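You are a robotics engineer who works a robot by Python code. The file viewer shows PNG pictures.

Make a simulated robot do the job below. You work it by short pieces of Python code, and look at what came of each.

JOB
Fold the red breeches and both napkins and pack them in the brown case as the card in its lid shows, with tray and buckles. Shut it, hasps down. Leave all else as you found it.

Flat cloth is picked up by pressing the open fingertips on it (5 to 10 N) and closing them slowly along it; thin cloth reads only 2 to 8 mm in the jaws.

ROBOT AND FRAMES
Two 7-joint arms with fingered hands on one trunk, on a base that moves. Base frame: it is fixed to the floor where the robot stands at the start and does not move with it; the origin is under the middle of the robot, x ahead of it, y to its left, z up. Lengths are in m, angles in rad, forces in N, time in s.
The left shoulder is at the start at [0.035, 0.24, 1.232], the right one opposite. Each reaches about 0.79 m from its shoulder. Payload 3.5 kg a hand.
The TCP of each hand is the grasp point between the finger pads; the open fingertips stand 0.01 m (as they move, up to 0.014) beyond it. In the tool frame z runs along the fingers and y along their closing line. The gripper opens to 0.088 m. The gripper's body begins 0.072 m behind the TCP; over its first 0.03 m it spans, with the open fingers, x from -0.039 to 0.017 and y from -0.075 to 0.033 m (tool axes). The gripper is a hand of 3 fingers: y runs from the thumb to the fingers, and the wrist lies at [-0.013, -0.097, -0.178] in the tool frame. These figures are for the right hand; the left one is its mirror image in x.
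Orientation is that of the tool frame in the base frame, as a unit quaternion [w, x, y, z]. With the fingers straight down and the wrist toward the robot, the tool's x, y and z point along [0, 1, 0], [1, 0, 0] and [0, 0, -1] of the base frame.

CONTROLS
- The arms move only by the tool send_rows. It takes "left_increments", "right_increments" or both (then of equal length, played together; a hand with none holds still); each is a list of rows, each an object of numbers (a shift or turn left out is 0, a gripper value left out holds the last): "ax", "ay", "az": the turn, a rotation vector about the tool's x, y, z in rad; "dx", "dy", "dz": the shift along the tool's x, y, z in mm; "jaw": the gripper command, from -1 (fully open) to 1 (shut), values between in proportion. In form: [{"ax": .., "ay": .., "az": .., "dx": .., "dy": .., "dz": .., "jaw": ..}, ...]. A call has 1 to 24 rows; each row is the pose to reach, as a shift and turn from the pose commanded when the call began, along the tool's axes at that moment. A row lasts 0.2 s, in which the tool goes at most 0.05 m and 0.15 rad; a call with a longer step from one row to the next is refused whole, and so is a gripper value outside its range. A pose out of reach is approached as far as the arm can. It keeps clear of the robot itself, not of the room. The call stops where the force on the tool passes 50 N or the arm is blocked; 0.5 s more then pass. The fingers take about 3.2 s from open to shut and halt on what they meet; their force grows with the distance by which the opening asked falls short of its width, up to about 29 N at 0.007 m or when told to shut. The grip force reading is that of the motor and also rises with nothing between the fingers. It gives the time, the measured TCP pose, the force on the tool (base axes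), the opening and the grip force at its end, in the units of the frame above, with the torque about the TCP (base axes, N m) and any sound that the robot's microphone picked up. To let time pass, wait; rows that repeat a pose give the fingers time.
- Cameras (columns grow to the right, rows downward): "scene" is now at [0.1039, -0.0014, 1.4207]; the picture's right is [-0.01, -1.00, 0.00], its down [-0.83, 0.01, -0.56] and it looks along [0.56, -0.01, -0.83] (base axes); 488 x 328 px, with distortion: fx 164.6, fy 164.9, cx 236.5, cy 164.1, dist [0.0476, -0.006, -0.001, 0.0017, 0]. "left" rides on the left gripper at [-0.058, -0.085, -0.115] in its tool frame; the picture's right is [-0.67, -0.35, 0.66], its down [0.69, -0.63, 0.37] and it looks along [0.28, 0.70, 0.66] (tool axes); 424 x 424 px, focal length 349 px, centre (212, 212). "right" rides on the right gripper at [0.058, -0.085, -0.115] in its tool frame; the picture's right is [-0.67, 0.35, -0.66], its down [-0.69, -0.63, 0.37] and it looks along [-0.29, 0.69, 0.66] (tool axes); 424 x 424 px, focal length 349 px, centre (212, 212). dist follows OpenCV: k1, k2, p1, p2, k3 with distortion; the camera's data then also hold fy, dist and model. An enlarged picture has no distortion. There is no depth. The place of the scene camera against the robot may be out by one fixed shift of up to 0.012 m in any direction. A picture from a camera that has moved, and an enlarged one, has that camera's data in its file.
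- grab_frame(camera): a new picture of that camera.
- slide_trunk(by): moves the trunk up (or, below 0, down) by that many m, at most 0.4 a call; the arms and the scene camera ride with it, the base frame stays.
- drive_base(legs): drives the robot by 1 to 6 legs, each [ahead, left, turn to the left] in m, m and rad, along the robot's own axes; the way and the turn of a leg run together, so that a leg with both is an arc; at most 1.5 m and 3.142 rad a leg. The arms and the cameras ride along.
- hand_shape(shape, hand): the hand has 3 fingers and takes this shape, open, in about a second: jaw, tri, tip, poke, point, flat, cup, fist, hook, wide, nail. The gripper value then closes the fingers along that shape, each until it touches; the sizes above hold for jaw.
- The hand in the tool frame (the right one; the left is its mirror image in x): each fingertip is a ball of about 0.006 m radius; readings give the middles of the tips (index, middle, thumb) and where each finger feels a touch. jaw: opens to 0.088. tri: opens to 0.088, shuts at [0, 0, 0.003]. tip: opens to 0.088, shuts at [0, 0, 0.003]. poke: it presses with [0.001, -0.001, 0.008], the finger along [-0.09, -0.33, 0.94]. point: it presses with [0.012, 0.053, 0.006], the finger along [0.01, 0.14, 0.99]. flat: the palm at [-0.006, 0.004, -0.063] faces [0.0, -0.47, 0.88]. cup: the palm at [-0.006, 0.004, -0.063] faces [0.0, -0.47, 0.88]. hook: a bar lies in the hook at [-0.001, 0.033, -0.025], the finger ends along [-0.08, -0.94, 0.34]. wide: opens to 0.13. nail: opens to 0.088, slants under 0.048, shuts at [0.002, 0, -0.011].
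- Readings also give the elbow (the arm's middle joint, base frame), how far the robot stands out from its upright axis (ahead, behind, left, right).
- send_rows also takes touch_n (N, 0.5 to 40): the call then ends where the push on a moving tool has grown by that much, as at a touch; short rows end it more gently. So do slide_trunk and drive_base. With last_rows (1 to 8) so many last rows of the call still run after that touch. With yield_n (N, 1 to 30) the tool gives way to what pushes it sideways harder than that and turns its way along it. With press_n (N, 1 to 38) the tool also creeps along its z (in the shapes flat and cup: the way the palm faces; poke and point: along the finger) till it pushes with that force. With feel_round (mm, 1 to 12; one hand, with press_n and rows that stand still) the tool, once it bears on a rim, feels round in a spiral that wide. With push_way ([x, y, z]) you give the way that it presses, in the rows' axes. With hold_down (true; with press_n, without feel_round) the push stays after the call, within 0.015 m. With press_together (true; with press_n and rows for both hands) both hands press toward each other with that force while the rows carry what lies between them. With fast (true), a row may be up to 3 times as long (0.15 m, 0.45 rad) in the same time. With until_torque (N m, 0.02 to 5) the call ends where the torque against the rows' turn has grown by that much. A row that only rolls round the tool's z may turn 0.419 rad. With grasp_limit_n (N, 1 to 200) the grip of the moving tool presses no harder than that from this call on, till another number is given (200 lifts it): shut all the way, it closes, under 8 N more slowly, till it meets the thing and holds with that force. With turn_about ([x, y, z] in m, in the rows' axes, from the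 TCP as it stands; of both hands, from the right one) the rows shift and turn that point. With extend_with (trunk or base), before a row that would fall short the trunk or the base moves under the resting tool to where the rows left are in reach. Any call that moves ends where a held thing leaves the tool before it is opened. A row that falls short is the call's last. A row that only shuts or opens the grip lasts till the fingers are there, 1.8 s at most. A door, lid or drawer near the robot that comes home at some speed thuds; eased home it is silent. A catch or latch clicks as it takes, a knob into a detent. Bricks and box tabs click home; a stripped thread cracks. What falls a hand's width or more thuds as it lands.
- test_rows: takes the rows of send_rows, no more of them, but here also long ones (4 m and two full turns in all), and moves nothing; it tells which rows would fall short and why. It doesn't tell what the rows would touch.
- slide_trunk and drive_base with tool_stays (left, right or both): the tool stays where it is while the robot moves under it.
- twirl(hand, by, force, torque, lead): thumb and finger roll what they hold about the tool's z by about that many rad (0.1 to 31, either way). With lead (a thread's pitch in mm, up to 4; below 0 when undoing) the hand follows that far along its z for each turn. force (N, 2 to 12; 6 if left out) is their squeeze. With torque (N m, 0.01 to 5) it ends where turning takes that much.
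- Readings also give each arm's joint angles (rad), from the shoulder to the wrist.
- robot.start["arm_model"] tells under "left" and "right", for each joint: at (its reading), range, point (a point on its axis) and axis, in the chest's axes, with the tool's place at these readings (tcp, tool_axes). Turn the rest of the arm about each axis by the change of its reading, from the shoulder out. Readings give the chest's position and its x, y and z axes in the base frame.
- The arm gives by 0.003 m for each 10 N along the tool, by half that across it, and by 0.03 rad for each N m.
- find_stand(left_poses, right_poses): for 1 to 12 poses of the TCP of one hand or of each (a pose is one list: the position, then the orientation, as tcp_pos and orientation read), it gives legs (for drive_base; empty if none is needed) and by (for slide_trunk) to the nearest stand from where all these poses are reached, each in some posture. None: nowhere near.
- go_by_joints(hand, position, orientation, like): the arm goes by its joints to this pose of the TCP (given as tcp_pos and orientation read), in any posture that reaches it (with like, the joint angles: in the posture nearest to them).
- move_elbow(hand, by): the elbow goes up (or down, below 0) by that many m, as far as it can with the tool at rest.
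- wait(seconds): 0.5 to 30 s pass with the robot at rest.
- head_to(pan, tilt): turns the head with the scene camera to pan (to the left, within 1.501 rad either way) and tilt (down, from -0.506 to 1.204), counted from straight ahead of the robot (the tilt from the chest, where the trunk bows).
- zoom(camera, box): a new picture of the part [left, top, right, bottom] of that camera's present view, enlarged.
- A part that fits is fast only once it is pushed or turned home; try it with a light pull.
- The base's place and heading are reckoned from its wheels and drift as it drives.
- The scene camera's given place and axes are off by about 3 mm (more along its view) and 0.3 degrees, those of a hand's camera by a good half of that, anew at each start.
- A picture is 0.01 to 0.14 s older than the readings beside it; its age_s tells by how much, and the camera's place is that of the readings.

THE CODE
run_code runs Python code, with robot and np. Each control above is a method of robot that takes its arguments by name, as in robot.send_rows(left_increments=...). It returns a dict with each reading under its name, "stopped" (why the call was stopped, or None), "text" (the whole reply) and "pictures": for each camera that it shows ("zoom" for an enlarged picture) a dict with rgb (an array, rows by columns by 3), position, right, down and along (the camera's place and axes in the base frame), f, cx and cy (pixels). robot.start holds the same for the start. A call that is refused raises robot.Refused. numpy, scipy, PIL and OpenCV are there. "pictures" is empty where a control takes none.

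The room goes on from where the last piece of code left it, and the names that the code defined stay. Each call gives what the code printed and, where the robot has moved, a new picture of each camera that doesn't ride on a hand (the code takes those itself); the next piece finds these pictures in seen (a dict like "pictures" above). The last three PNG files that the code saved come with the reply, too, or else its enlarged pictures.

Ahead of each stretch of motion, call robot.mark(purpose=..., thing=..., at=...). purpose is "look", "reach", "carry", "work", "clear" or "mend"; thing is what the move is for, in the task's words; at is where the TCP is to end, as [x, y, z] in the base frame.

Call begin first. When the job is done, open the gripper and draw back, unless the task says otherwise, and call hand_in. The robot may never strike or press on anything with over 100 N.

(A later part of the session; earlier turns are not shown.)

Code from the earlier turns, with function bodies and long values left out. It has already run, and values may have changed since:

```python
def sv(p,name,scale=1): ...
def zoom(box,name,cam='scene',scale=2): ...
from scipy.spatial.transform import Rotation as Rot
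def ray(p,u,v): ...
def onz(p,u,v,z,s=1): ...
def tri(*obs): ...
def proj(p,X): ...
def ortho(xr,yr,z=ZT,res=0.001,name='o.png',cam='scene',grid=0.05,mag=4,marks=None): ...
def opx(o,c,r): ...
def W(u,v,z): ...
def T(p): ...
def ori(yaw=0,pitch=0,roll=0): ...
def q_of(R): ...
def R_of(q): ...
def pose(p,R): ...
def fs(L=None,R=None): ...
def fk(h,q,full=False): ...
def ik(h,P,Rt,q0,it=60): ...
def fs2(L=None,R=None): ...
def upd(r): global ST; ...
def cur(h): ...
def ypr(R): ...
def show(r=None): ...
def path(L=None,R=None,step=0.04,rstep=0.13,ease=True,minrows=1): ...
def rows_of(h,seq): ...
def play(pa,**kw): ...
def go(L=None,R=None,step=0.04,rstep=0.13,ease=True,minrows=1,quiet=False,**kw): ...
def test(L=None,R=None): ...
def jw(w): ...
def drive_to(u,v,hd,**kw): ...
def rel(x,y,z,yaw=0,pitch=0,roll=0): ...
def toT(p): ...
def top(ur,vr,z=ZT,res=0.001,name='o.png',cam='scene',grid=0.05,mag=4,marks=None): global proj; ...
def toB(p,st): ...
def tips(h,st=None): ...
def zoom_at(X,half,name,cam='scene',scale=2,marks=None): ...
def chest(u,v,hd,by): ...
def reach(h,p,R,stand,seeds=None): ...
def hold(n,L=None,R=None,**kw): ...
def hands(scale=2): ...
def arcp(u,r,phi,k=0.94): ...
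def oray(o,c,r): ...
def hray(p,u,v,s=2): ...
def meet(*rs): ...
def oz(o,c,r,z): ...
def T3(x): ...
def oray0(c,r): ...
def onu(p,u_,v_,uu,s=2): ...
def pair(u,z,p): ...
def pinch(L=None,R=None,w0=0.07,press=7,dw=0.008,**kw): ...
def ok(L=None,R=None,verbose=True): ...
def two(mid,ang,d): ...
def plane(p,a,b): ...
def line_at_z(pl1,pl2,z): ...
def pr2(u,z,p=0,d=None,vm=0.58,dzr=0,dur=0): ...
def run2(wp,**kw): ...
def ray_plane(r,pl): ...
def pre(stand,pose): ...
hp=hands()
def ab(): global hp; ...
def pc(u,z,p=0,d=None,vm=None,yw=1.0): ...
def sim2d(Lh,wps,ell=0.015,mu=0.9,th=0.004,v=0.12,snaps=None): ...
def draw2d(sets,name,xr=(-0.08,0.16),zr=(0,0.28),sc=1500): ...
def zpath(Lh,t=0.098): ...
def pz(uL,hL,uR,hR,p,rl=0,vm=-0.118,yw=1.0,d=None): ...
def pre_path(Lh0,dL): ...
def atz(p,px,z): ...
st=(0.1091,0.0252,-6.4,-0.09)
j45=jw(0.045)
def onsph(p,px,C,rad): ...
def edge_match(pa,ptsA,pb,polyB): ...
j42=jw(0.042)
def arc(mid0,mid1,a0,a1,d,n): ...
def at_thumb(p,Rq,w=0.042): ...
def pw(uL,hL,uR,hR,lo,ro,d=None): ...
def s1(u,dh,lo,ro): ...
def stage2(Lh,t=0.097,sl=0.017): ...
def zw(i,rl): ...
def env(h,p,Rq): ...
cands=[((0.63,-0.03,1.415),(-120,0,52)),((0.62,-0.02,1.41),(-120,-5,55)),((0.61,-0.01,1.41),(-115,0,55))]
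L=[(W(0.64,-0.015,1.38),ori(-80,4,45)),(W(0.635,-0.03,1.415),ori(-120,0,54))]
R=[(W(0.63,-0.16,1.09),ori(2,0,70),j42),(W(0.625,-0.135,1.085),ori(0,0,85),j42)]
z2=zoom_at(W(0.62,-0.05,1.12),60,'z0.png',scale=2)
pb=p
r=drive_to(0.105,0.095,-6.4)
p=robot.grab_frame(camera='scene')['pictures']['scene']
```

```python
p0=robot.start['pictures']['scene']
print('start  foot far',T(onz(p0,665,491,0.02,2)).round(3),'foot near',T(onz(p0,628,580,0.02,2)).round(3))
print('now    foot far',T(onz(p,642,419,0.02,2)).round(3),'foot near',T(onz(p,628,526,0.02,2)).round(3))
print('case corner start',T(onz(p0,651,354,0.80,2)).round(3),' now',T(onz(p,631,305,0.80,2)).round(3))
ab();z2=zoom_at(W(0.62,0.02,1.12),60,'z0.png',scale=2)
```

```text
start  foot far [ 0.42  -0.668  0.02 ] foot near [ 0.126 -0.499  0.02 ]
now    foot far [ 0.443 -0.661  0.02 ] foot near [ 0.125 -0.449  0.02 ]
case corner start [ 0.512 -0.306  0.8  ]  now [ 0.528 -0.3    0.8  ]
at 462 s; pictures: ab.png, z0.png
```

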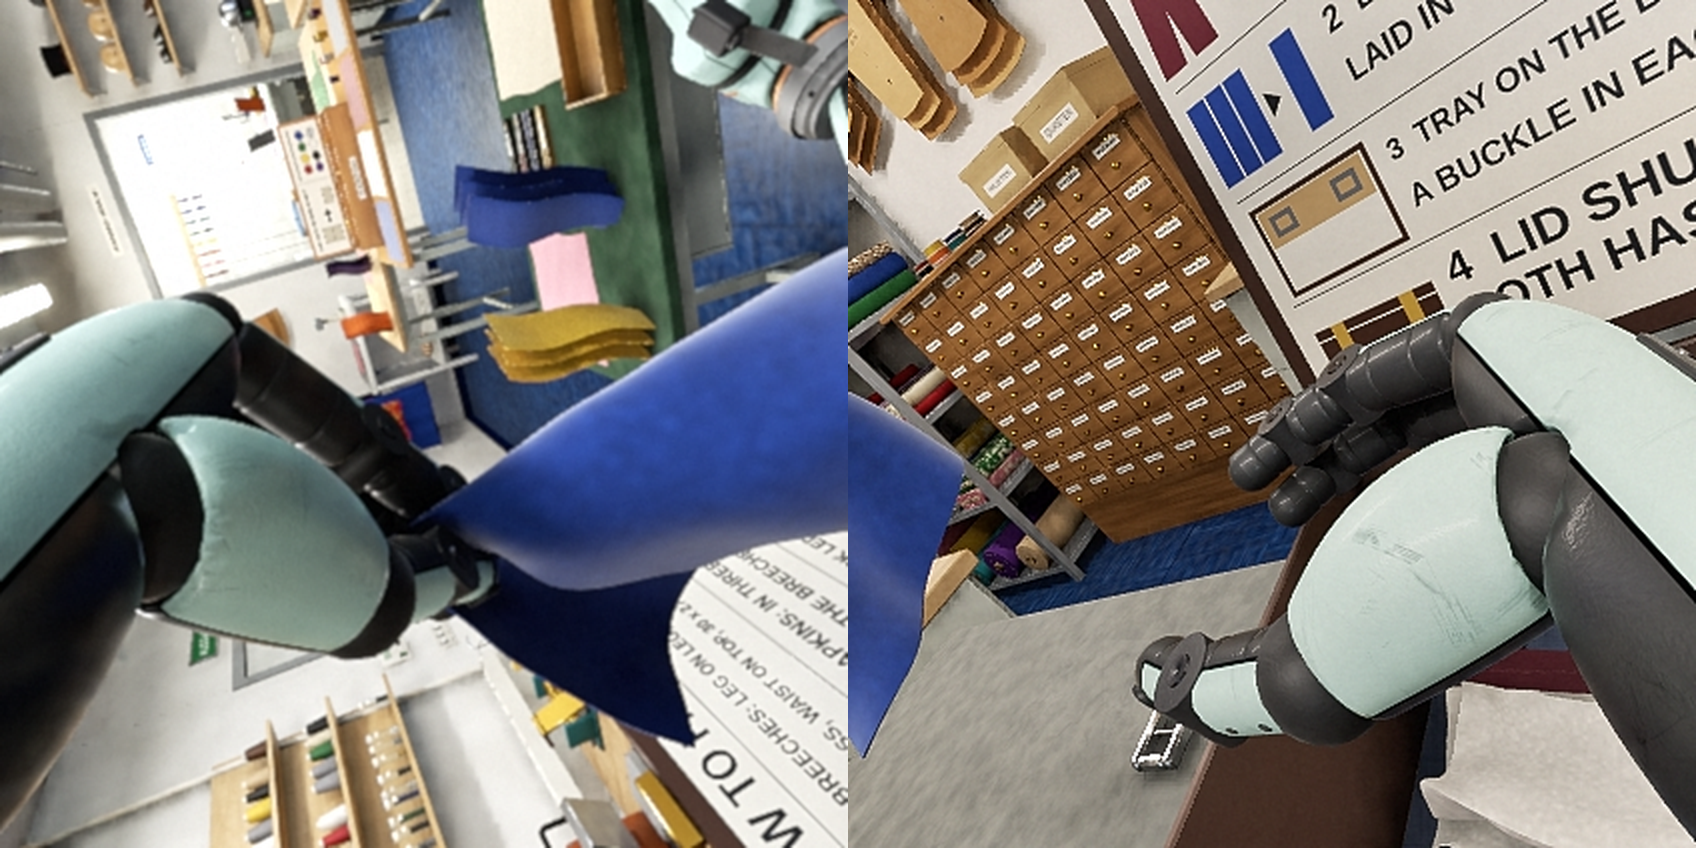

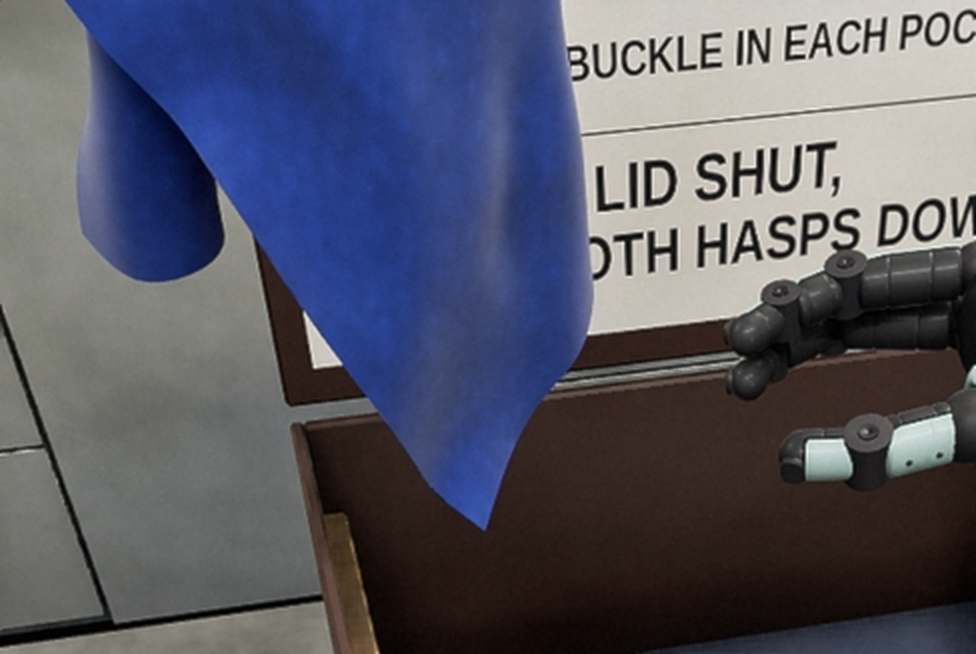

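```python
z2=zoom_at(W(0.62,0.02,1.10),36,'z0.png',scale=2);ab()
zr=robot.zoom(camera='right',box=[0,220,170,390])['pictures']['zoom'];sv(zr,'z.png',2)
```

```text
at 464 s; pictures: z0.png, ab.png, z.png
```

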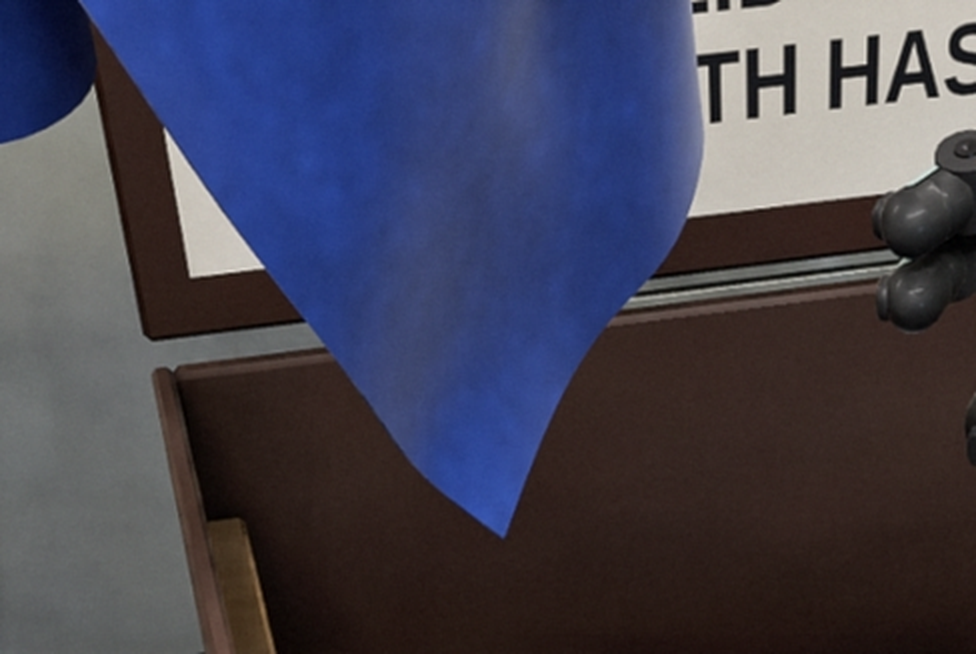

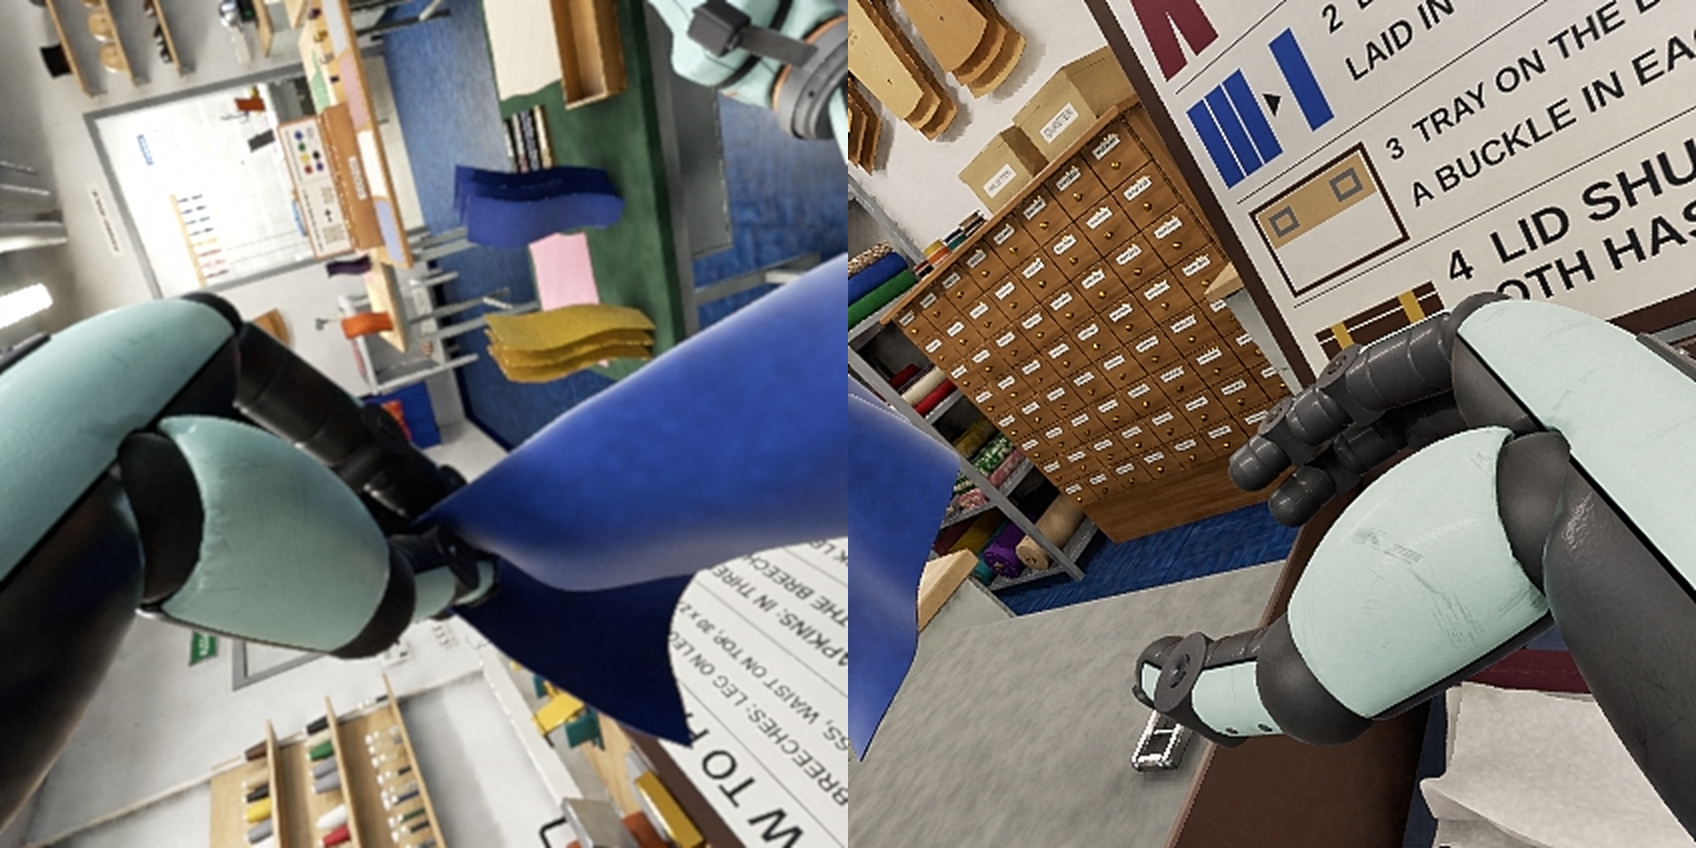

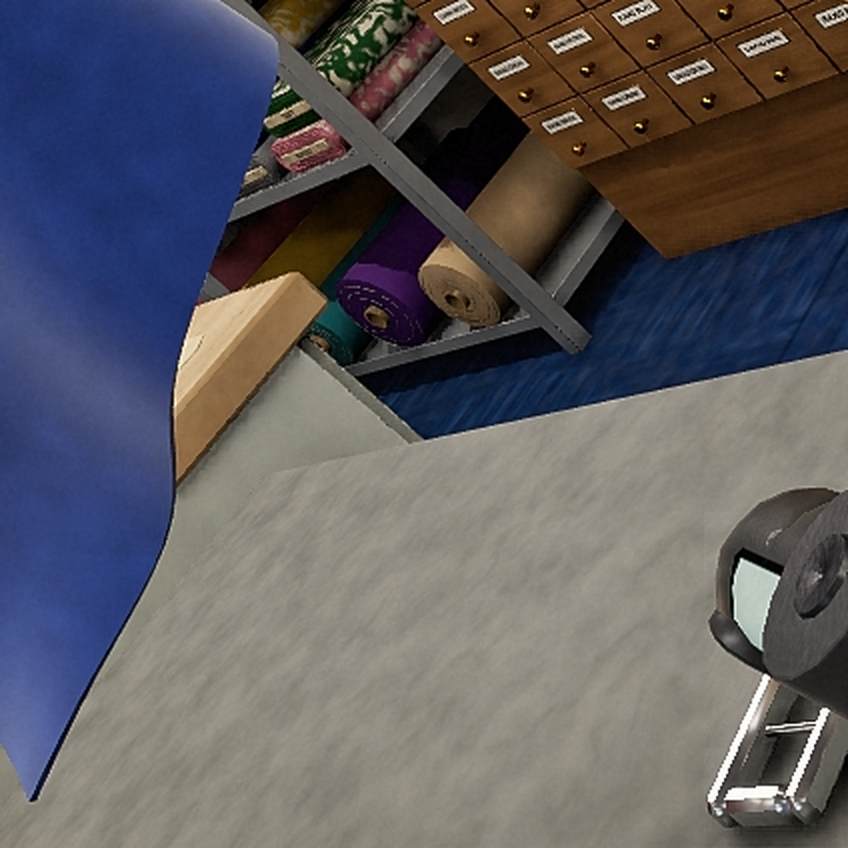

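```python
print('K5',meet(hray(z2,504,539),hray(zr,33,801)))
edge_match(z2,[(525,478),(555,408),(600,333),(655,272)],zr,[(33,801),(100,660),(165,548),(176,490),(172,390),(200,285),(245,180),(278,60)]);
print('left edge pt',meet(hray(z2,430,480),hray(zr,0,745)))
```

```text
K5 (array([0.5684, 0.0261, 1.0949]), [0.0012, 0.0012])
(525, 478) (array([0.579 , 0.0211, 1.099 ]), [0.0001, 0.0001])
(555, 408) (array([0.5892, 0.0142, 1.1034]), [0.0, 0.0])
(600, 333) (array([0.5943, 0.0058, 1.1116]), [0.0, 0.0])
(655, 272) (array([ 0.597 , -0.0035,  1.1186]), [0.0, 0.0])
left edge pt (array([0.5733, 0.0359, 1.1002]), [0.0035, 0.0035])
at 464 s; pictures: none, as the robot has not moved
```

```python
Rq=ori(0,0,92)*Rot.from_euler('z',np.radians(24))
R=[(W(0.595,-0.025,1.108),Rq,jw(0.046)),(W(0.589,0.024,1.112),Rq,jw(0.046))]
robot.mark(purpose='reach',thing='blue napkin',at=[float(x) for x in R[-1][0]])
print(reach('right',*R[-1][:2],(0.1013,0.0977,-6.4,-0.09)))
if ok(None,R):
    r=go(None,R,step=0.02,rstep=0.10)
    z2=zoom_at(W(0.59,0.02,1.11),30,'z0.png',scale=2);ab()
```

```text
(0.7, np.float64(0.361), 0.46, 0.152, array([ 0.33, -0.28,  0.94]), array([ 0.77,  0.52, -0.2 ,  2.05,  1.52, -1.23,  2.09]))
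t 466.9 stopped: None
  left T [0.6316 0.0445 1.4106] ypr [-113.2    1.3   52.5] F [0.2, -4.1, -1.5] w 0.0 g 29.0 elb [0.44 0.38 1.34] q [ 2.21  0.88 -0.98  1.2   2.4  -1.4  -0.73]
  right T [0.5893 0.0235 1.1128] ypr [-94.5 -95.1  66. ] F [4.3, 1.3, 1.8] w 0.0454 g 0.1 elb [ 0.33 -0.38  1.22] q [ 1.69  1.26 -1.58  2.11  2.44  0.13  1.1 ]
  base [0.1014 0.0973] -6.4 chest [0.12   0.0938 1.1421] bow 0.15 trunk [-0.219, 0.236] out [0.55, 0.26, 0.39, 0.52]
  > right joints allow a turn about the tool's z of: [1.571, -6.283]
  > stops so far: 1
at 467 s; pictures: scene, z0.png, ab.png
```

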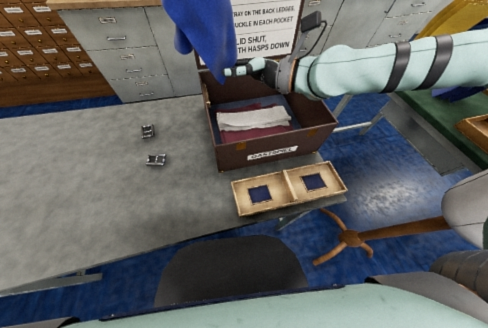

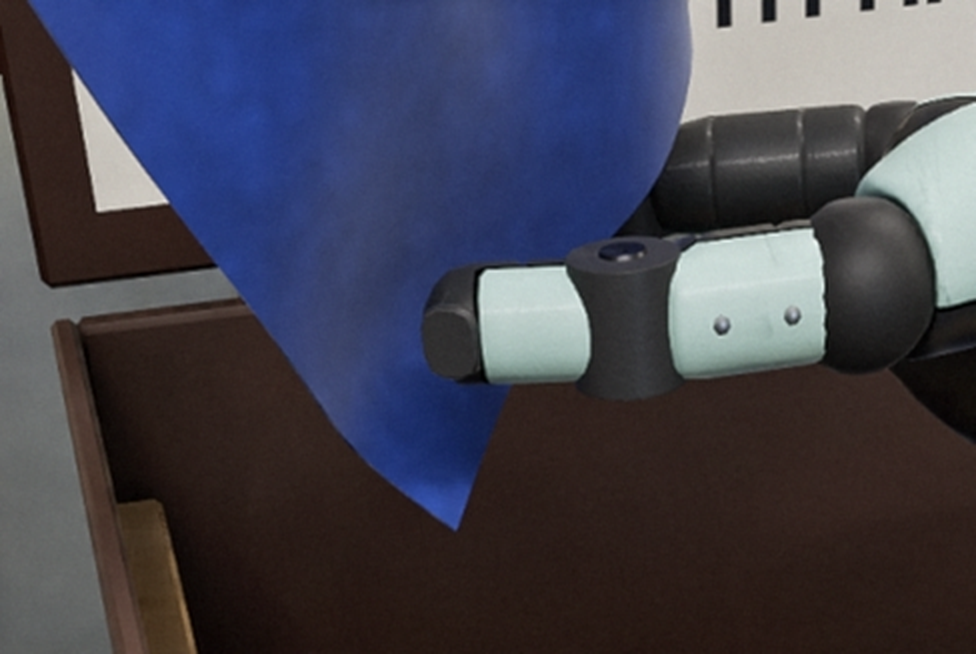

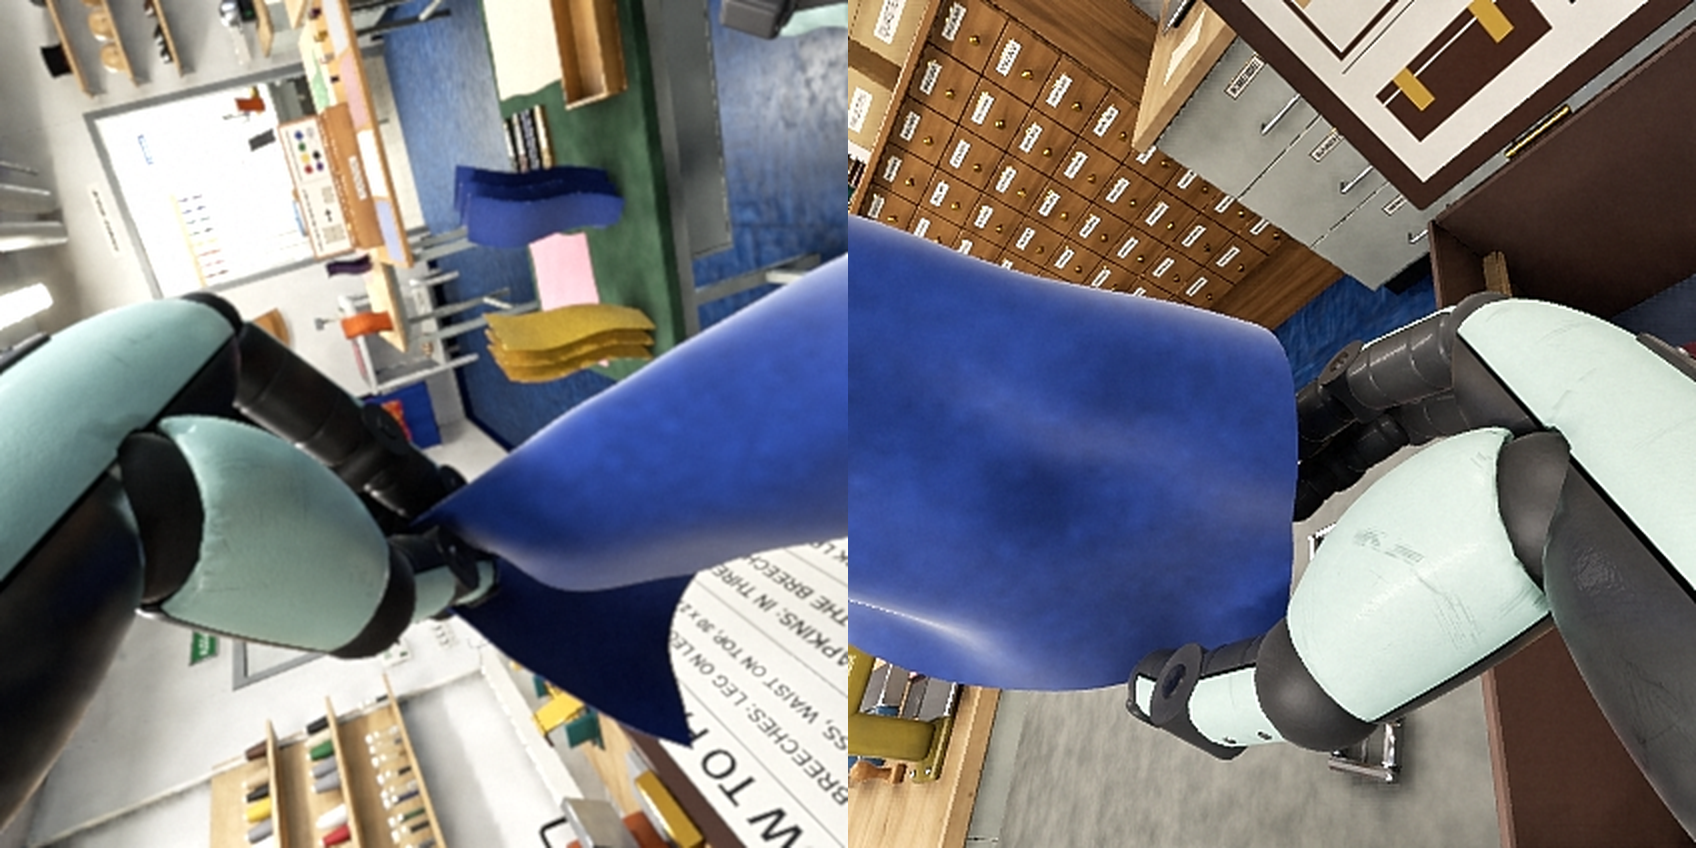

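```python
r=go(None,[(W(0.586,0.026,1.107),Rq,jw(0.02))],step=0.003,ease=False,quiet=True)
r=hold(1,R=1);print(r['right_fingertips'])
z2=zoom_at(W(0.59,0.02,1.11),30,'z0.png',scale=2)
pl,pr_=T(cur('left')[0]),T(cur('right')[0]);m0=(pl+pr_)/2;Rr0=cur('right')[1]
from scipy.spatial.transform import Slerp
sl=Slerp([0,0.5,1],Rot.concatenate([Rr0,ori(5,0,25),ori(15,0,-45)]))
L=[];R=[];n=7
for k in range(1,n+1):
    t=k/n;a=np.radians(86-(86+52)*t);m=m0*(1-t)+np.array([0.635,-0.015,1.225])*t;du=(pl[0]-pr_[0])*(1-t)/2;rad=0.150-0.022*min(1,3*t)
    e=np.array([du,np.cos(a)*rad,np.sin(a)*rad])
    L.append((W(*(m+e)),ori(-113+33*t,0,52-40*t)));R.append((W(*(m-e)),sl(t)))
print([T(x[0]).round(3).tolist() for x in L]);print([T(x[0]).round(3).tolist() for x in R]);print(ok(L,R))
st=(0.1013,0.0977,-6.4,-0.09)
for x in R: print(reach('right',*x,st))
```

```text
t 469.9 stopped: None
  left T [0.6314 0.0446 1.4107] ypr [-113.2    1.3   52.5] F [0.7, -4.1, -1.3] w 0.0 g 28.5 elb [0.44 0.38 1.34] q [ 2.21  0.88 -0.98  1.2   2.4  -1.4  -0.73]
  right T [0.5857 0.0255 1.1072] ypr [-94.5 -95.1  66. ] F [5.3, 0.3, 3.2] w 0.0 g 28.9 elb [ 0.33 -0.38  1.22] q [ 1.69  1.26 -1.6   2.12  2.44  0.16  1.09]
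  base [0.1014 0.0973] -6.4 chest [0.1199 0.0938 1.1421] bow 0.15 trunk [-0.219, 0.236] out [0.55, 0.26, 0.39, 0.52]
  > left_mean force: [0.3, -4.11, -1.47]
  > right_mean force: [4.62, 0.53, 2.03]
  > right joints allow a turn about the tool's z of: [1.571, -6.283]
  > stops so far: 1
[[0.006, -0.0006, 0.0027], [-0.0098, 0.0018, 0.0045], [-0.0009, -0.0035, 0.0033]]
[[0.632, 0.084, 1.383], [0.632, 0.111, 1.344], [0.633, 0.128, 1.302], [0.634, 0.134, 1.256], [0.634, 0.124, 1.207], [0.634, 0.1, 1.162], [0.635, 0.064, 1.124]]
[[0.593, -0.029, 1.125], [0.6, -0.069, 1.154], [0.607, -0.101, 1.187], [0.614, -0.121, 1.224], [0.621, -0.126, 1.263], [0.628, -0.116, 1.298], [0.635, -0.094, 1.326]]
True
(0.7, np.float64(0.383), 0.55, 0.178, array([ 0.34, -0.32,  0.99]), array([ 0.9 ,  0.69, -0.14,  1.97,  1.78, -1.48,  1.91]))
(0.7, np.float64(0.413), 0.67, 0.19, array([ 0.36, -0.34,  1.05]), array([ 1.08,  0.81, -0.15,  1.85,  1.96, -1.75,  1.77]))
(0.7, np.float64(0.44), 0.78, 0.19, array([ 0.38, -0.33,  1.11]), array([ 1.28,  0.87, -0.2 ,  1.74,  2.05, -2.02,  1.65]))
(0.7, np.float64(0.466), 0.55, 0.181, array([ 0.4 , -0.32,  1.16]), array([ 1.5 ,  0.86, -0.29,  1.62,  2.11, -2.31,  1.59]))
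(0.7, np.float64(0.49), 0.48, 0.168, array([ 0.4 , -0.3 ,  1.24]), array([ 1.77,  0.91, -0.58,  1.51,  2.11, -2.38,  1.45]))
(0.7, np.float64(0.508), 0.41, 0.147, array([ 0.39, -0.27,  1.28]), array([ 1.99,  0.85, -0.82,  1.43,  2.06, -2.45,  1.3 ]))
(0.7, np.float64(0.517), 0.52, 0.128, array([ 0.38, -0.23,  1.33]), array([ 2.22,  0.8 , -1.15,  1.39,  1.95, -2.34,  1.1 ]))
at 471 s; pictures: scene, z0.png
```

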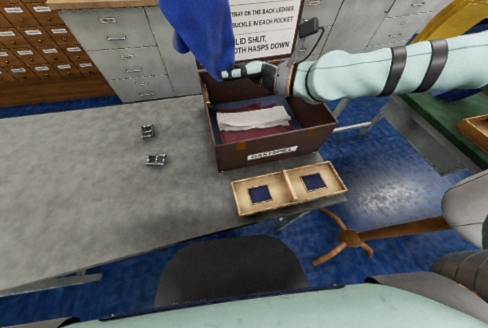

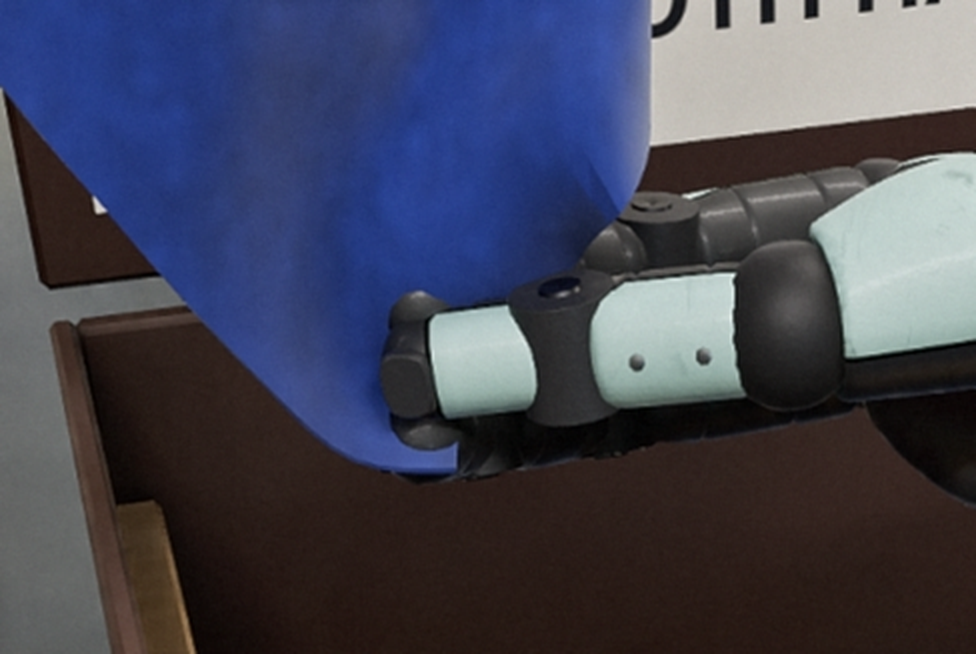

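```python
robot.mark(purpose='work',thing='blue napkin',at=[float(x) for x in R[-1][0]])
r=go(L,R,step=0.032,rstep=0.13)
if not r['stopped']:
    hold(1,L=jw(0.03))
    L2=[(W(0.625,0.09,1.15),ori(-66,0,5),j45),(W(0.62,0.085,1.13),ori(-35,0,-30),j45),(W(0.63,0.03,1.10),ori(-12,0,-66),j45)]
    robot.mark(purpose='reach',thing='blue napkin',at=[float(x) for x in W(0.63,-0.04,1.07)])
    if ok(L2,None):
        r=go(L2,None,step=0.03,rstep=0.13)
    ab();z2=zoom_at(W(0.63,-0.09,1.08),75,'z0.png',scale=2)
```

```text
t 476.3 stopped: None
  left T [0.6361 0.0632 1.1247] ypr [-79.8   0.2  11.9] F [-0.8, -1.9, -0.1] w 0.0 g 28.9 elb [0.47 0.41 1.27] q [ 1.96  0.96 -1.36  1.64  2.18 -1.15  0.1 ]
  right T [ 0.6362 -0.0942  1.3245] ypr [ 14.6  -0.  -45. ] F [-0.2, 1.1, -3.3] w 0.0 g 28.7 elb [ 0.32 -0.21  1.41] q [ 2.62  0.83 -1.8   1.41  2.08 -1.79  0.91]
  base [0.1014 0.0973] -6.4 chest [0.1205 0.0943 1.1411] bow 0.152 trunk [-0.219, 0.236] out [0.59, 0.26, 0.42, 0.36]
  > left joints allow a turn about the tool's z of: [1.047, -2.618]
  > right joints allow a turn about the tool's z of: [1.571, -1.222]
  > stops so far: 1
t 478.3 stopped: None
  left T [0.6348 0.0636 1.1236] ypr [-79.7   0.2  11.9] F [-0.7, -2.2, 0.1] w 0.0317 g 0.0 elb [0.47 0.41 1.27] q [ 1.96  0.96 -1.36  1.64  2.17 -1.14  0.1 ]
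  right T [ 0.6362 -0.0941  1.3245] ypr [ 14.5   0.  -44.9] F [-0.2, 1.1, -3.4] w 0.0 g 28.8 elb [ 0.32 -0.21  1.41] q [ 2.62  0.83 -1.8   1.41  2.08 -1.79  0.91]
  base [0.1014 0.0974] -6.4 chest [0.1205 0.0945 1.1411] bow 0.152 trunk [-0.219, 0.236] out [0.59, 0.26, 0.42, 0.36]
  > left_mean force: [-0.7, -2.24, 0.1]
  > right_mean force: [-0.19, 1.06, -3.32]
  > left joints allow a turn about the tool's z of: [1.047, -2.618]
  > stops so far: 1
t 482.3 stopped: None
  left T [0.6308 0.0307 1.101 ] ypr [-12.1  -0.2 -66. ] F [-0.9, -0.6, -3.7] w 0.0442 g 0.1 elb [0.44 0.41 1.33] q [ 2.3   0.98 -2.27  1.93  1.97  0.39  1.23]
  right T [ 0.6357 -0.0936  1.3251] ypr [ 14.6  -0.  -45. ] F [0.0, 3.1, -2.0] w 0.0 g 28.9 elb [ 0.32 -0.21  1.41] q [ 2.62  0.83 -1.8   1.41  2.08 -1.8   0.91]
  base [0.1014 0.0974] -6.4 chest [0.1207 0.0949 1.1407] bow 0.152 trunk [-0.219, 0.236] out [0.59, 0.26, 0.42, 0.36]
  > left joints allow a turn about the tool's z of: [6.283, -1.745]
  > stops so far: 1
at 484 s; pictures: scene, ab.png, z0.png
```

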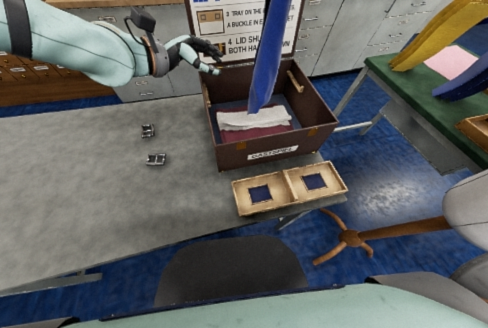

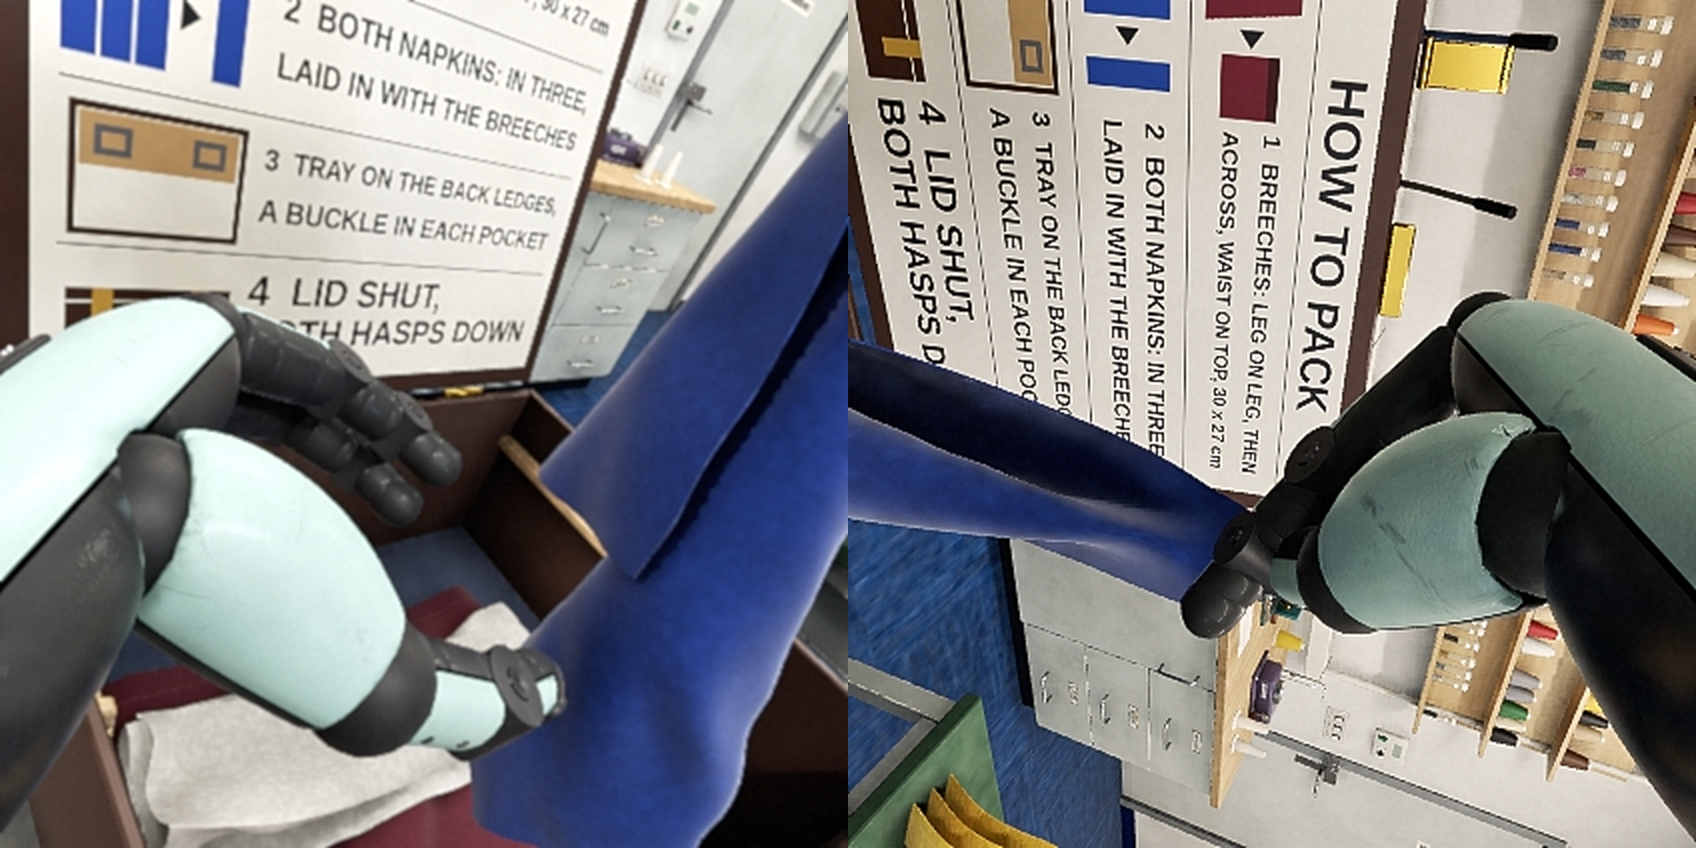

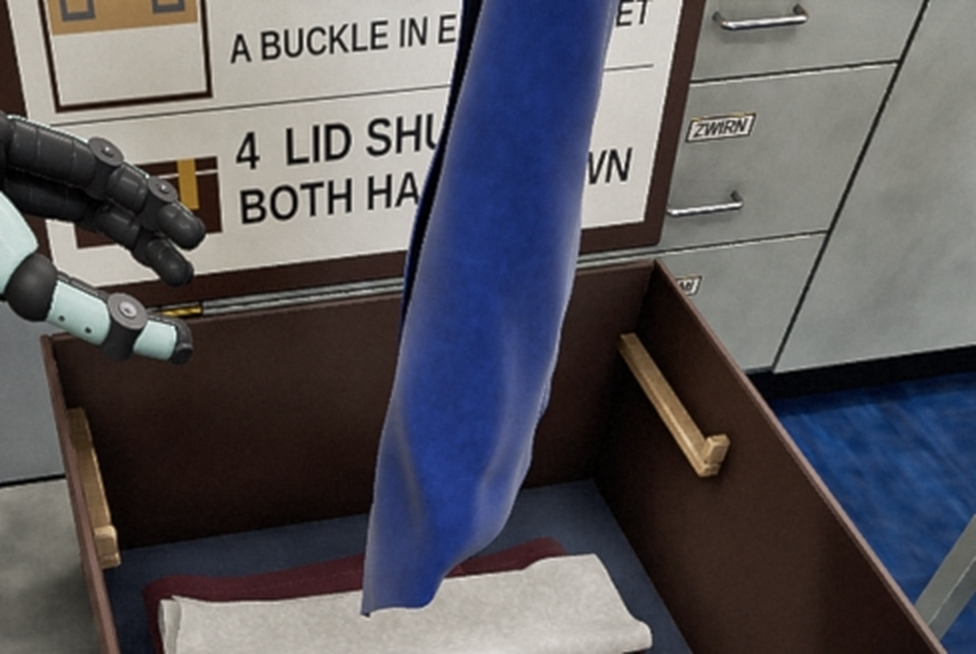

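```python
ab();z2=zoom_at(W(0.63,-0.08,1.08),30,'z0.png',scale=2)
zl=robot.zoom(camera='left',box=[254,170,424,340])['pictures']['zoom'];sv(zl,'z.png',2)
Ap=T(cur('right')[0])
for rad in (0.255,0.265,0.275): print(rad,onsph(hp['left'],(638,580),Ap,rad),onsph(hp['left'],(540,472),Ap,rad+0.015))
```

```text
0.255 [array([0.57 , 0.113, 1.191]), array([ 0.624, -0.053,  1.074])] [array([0.56 , 0.138, 1.208]), array([ 0.685, -0.073,  1.06 ])]
0.265 [array([0.565, 0.131, 1.203]), array([ 0.63 , -0.07 ,  1.061])] [array([0.552, 0.151, 1.217]), array([ 0.693, -0.086,  1.051])]
0.275 [array([0.56 , 0.146, 1.214]), array([ 0.635, -0.086,  1.05 ])] [array([0.545, 0.163, 1.226]), array([ 0.7  , -0.098,  1.042])]
at 484 s; pictures: ab.png, z0.png, z.png
```

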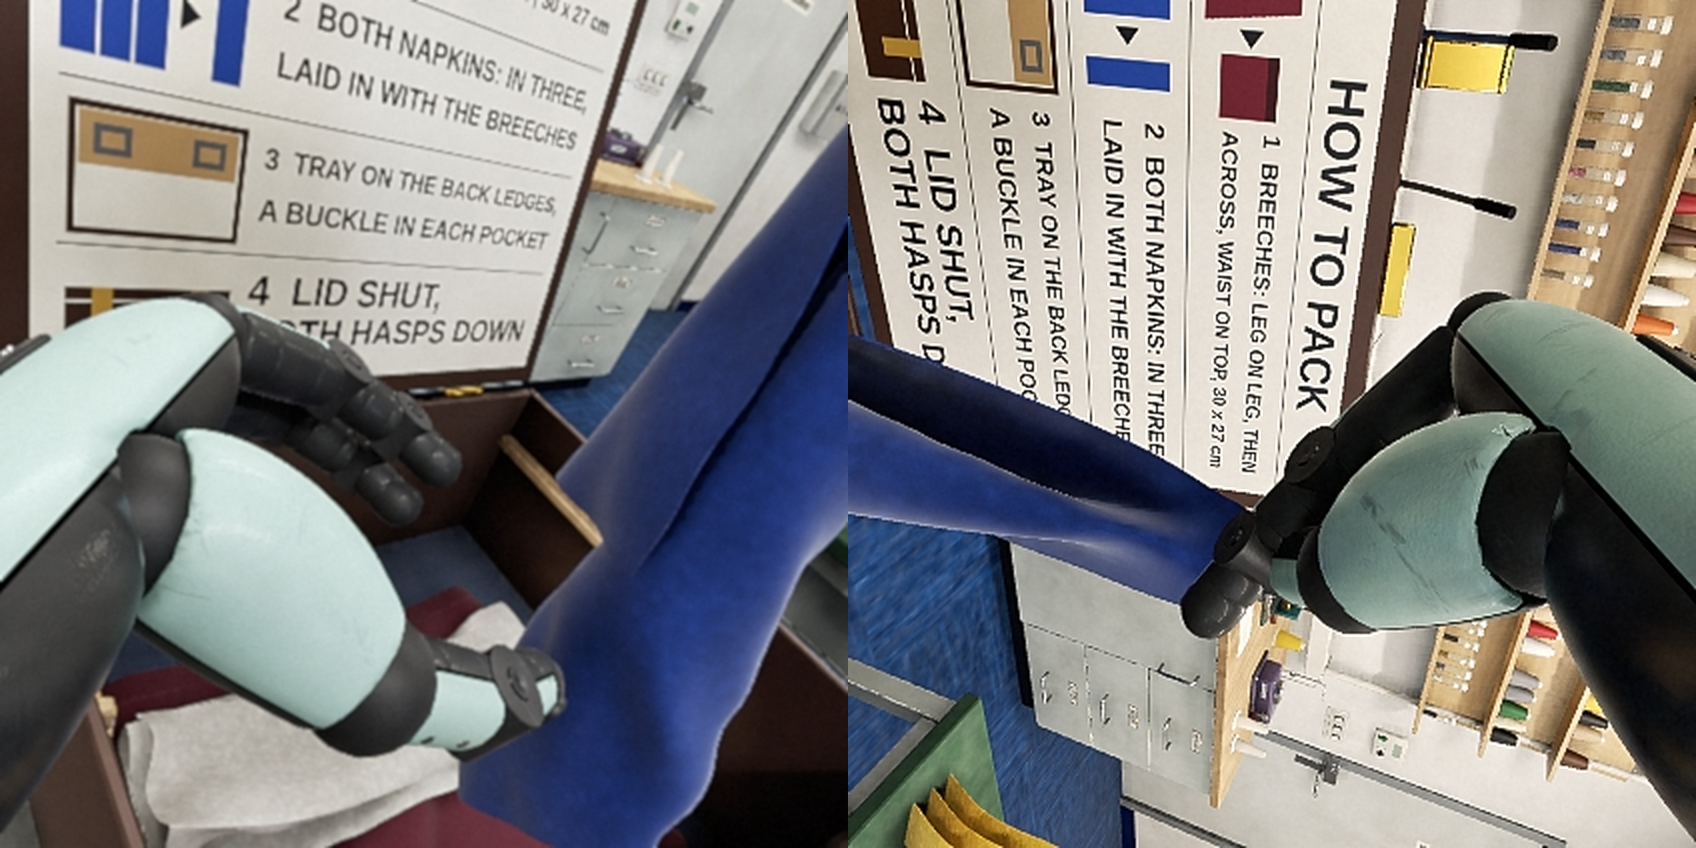

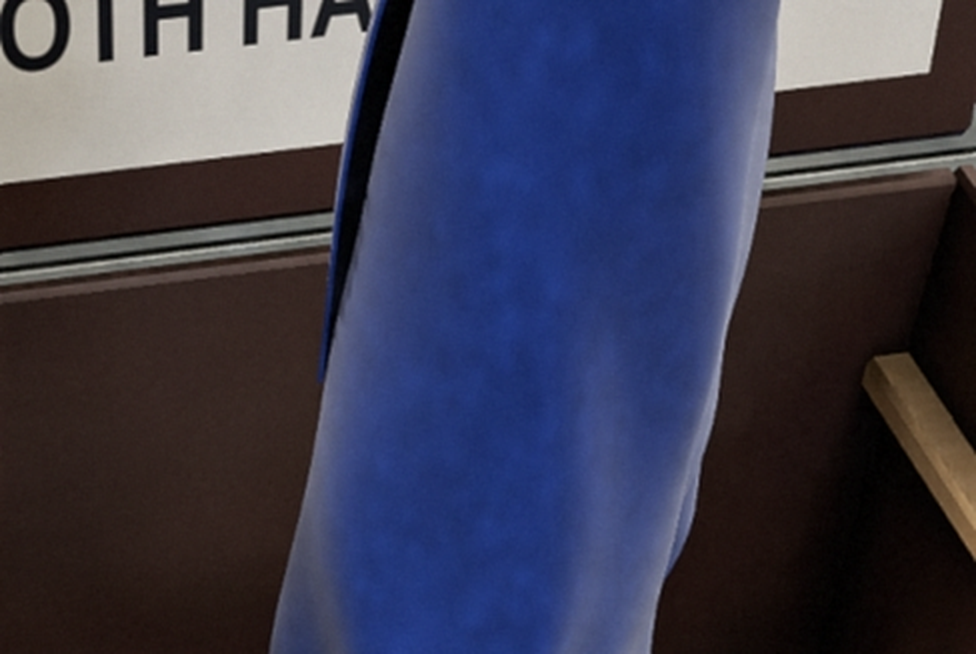

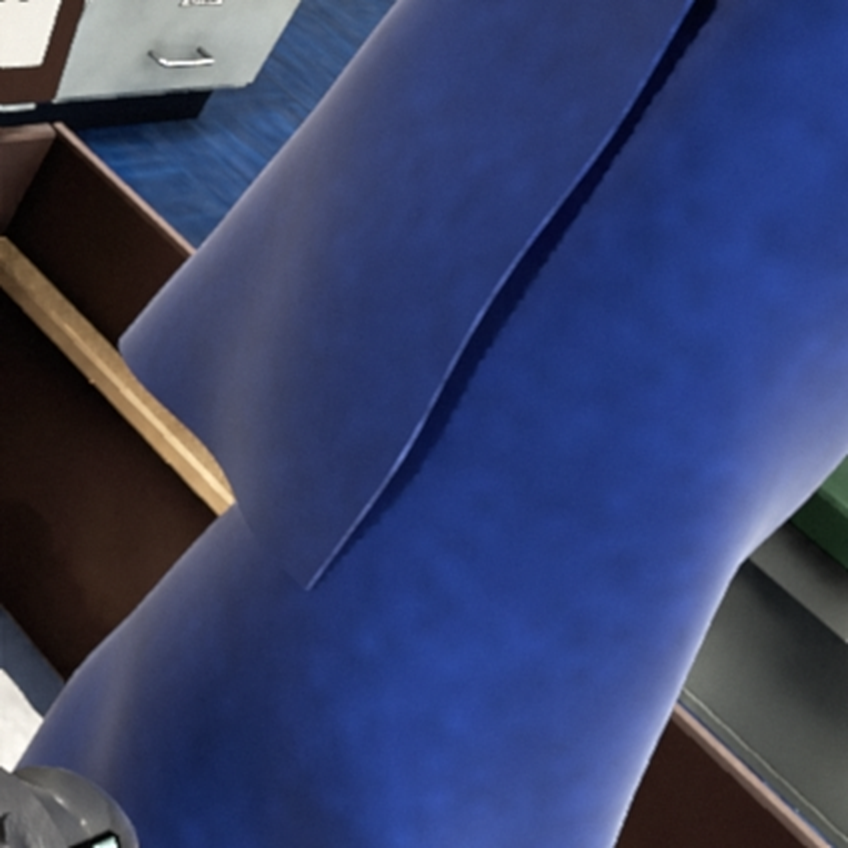

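```python
import inspect
show()
```

```text
t 482.3 stopped: None
  left T [0.6308 0.0307 1.101 ] ypr [-12.1  -0.2 -66. ] F [-0.9, -0.6, -3.7] w 0.0442 g 0.1 elb [0.44 0.41 1.33] q [ 2.3   0.98 -2.27  1.93  1.97  0.39  1.23]
  right T [ 0.6357 -0.0936  1.3251] ypr [ 14.6  -0.  -45. ] F [0.0, 3.1, -2.0] w 0.0 g 28.9 elb [ 0.32 -0.21  1.41] q [ 2.62  0.83 -1.8   1.41  2.08 -1.8   0.91]
  base [0.1014 0.0974] -6.4 chest [0.1207 0.0949 1.1407] bow 0.152 trunk [-0.219, 0.236] out [0.59, 0.26, 0.42, 0.36]
  > left joints allow a turn about the tool's z of: [6.283, -1.745]
  > stops so far: 1
at 484 s; pictures: none, as the robot has not moved
```

```python
p=robot.grab_frame(camera='scene')['pictures']['scene'];sv(p,'s.png',2)
z2=zoom_at(W(0.63,-0.08,1.07),45,'z2.png')
hp=ab()
```

```text
at 484 s; pictures: s.png, z2.png, ab.png
```

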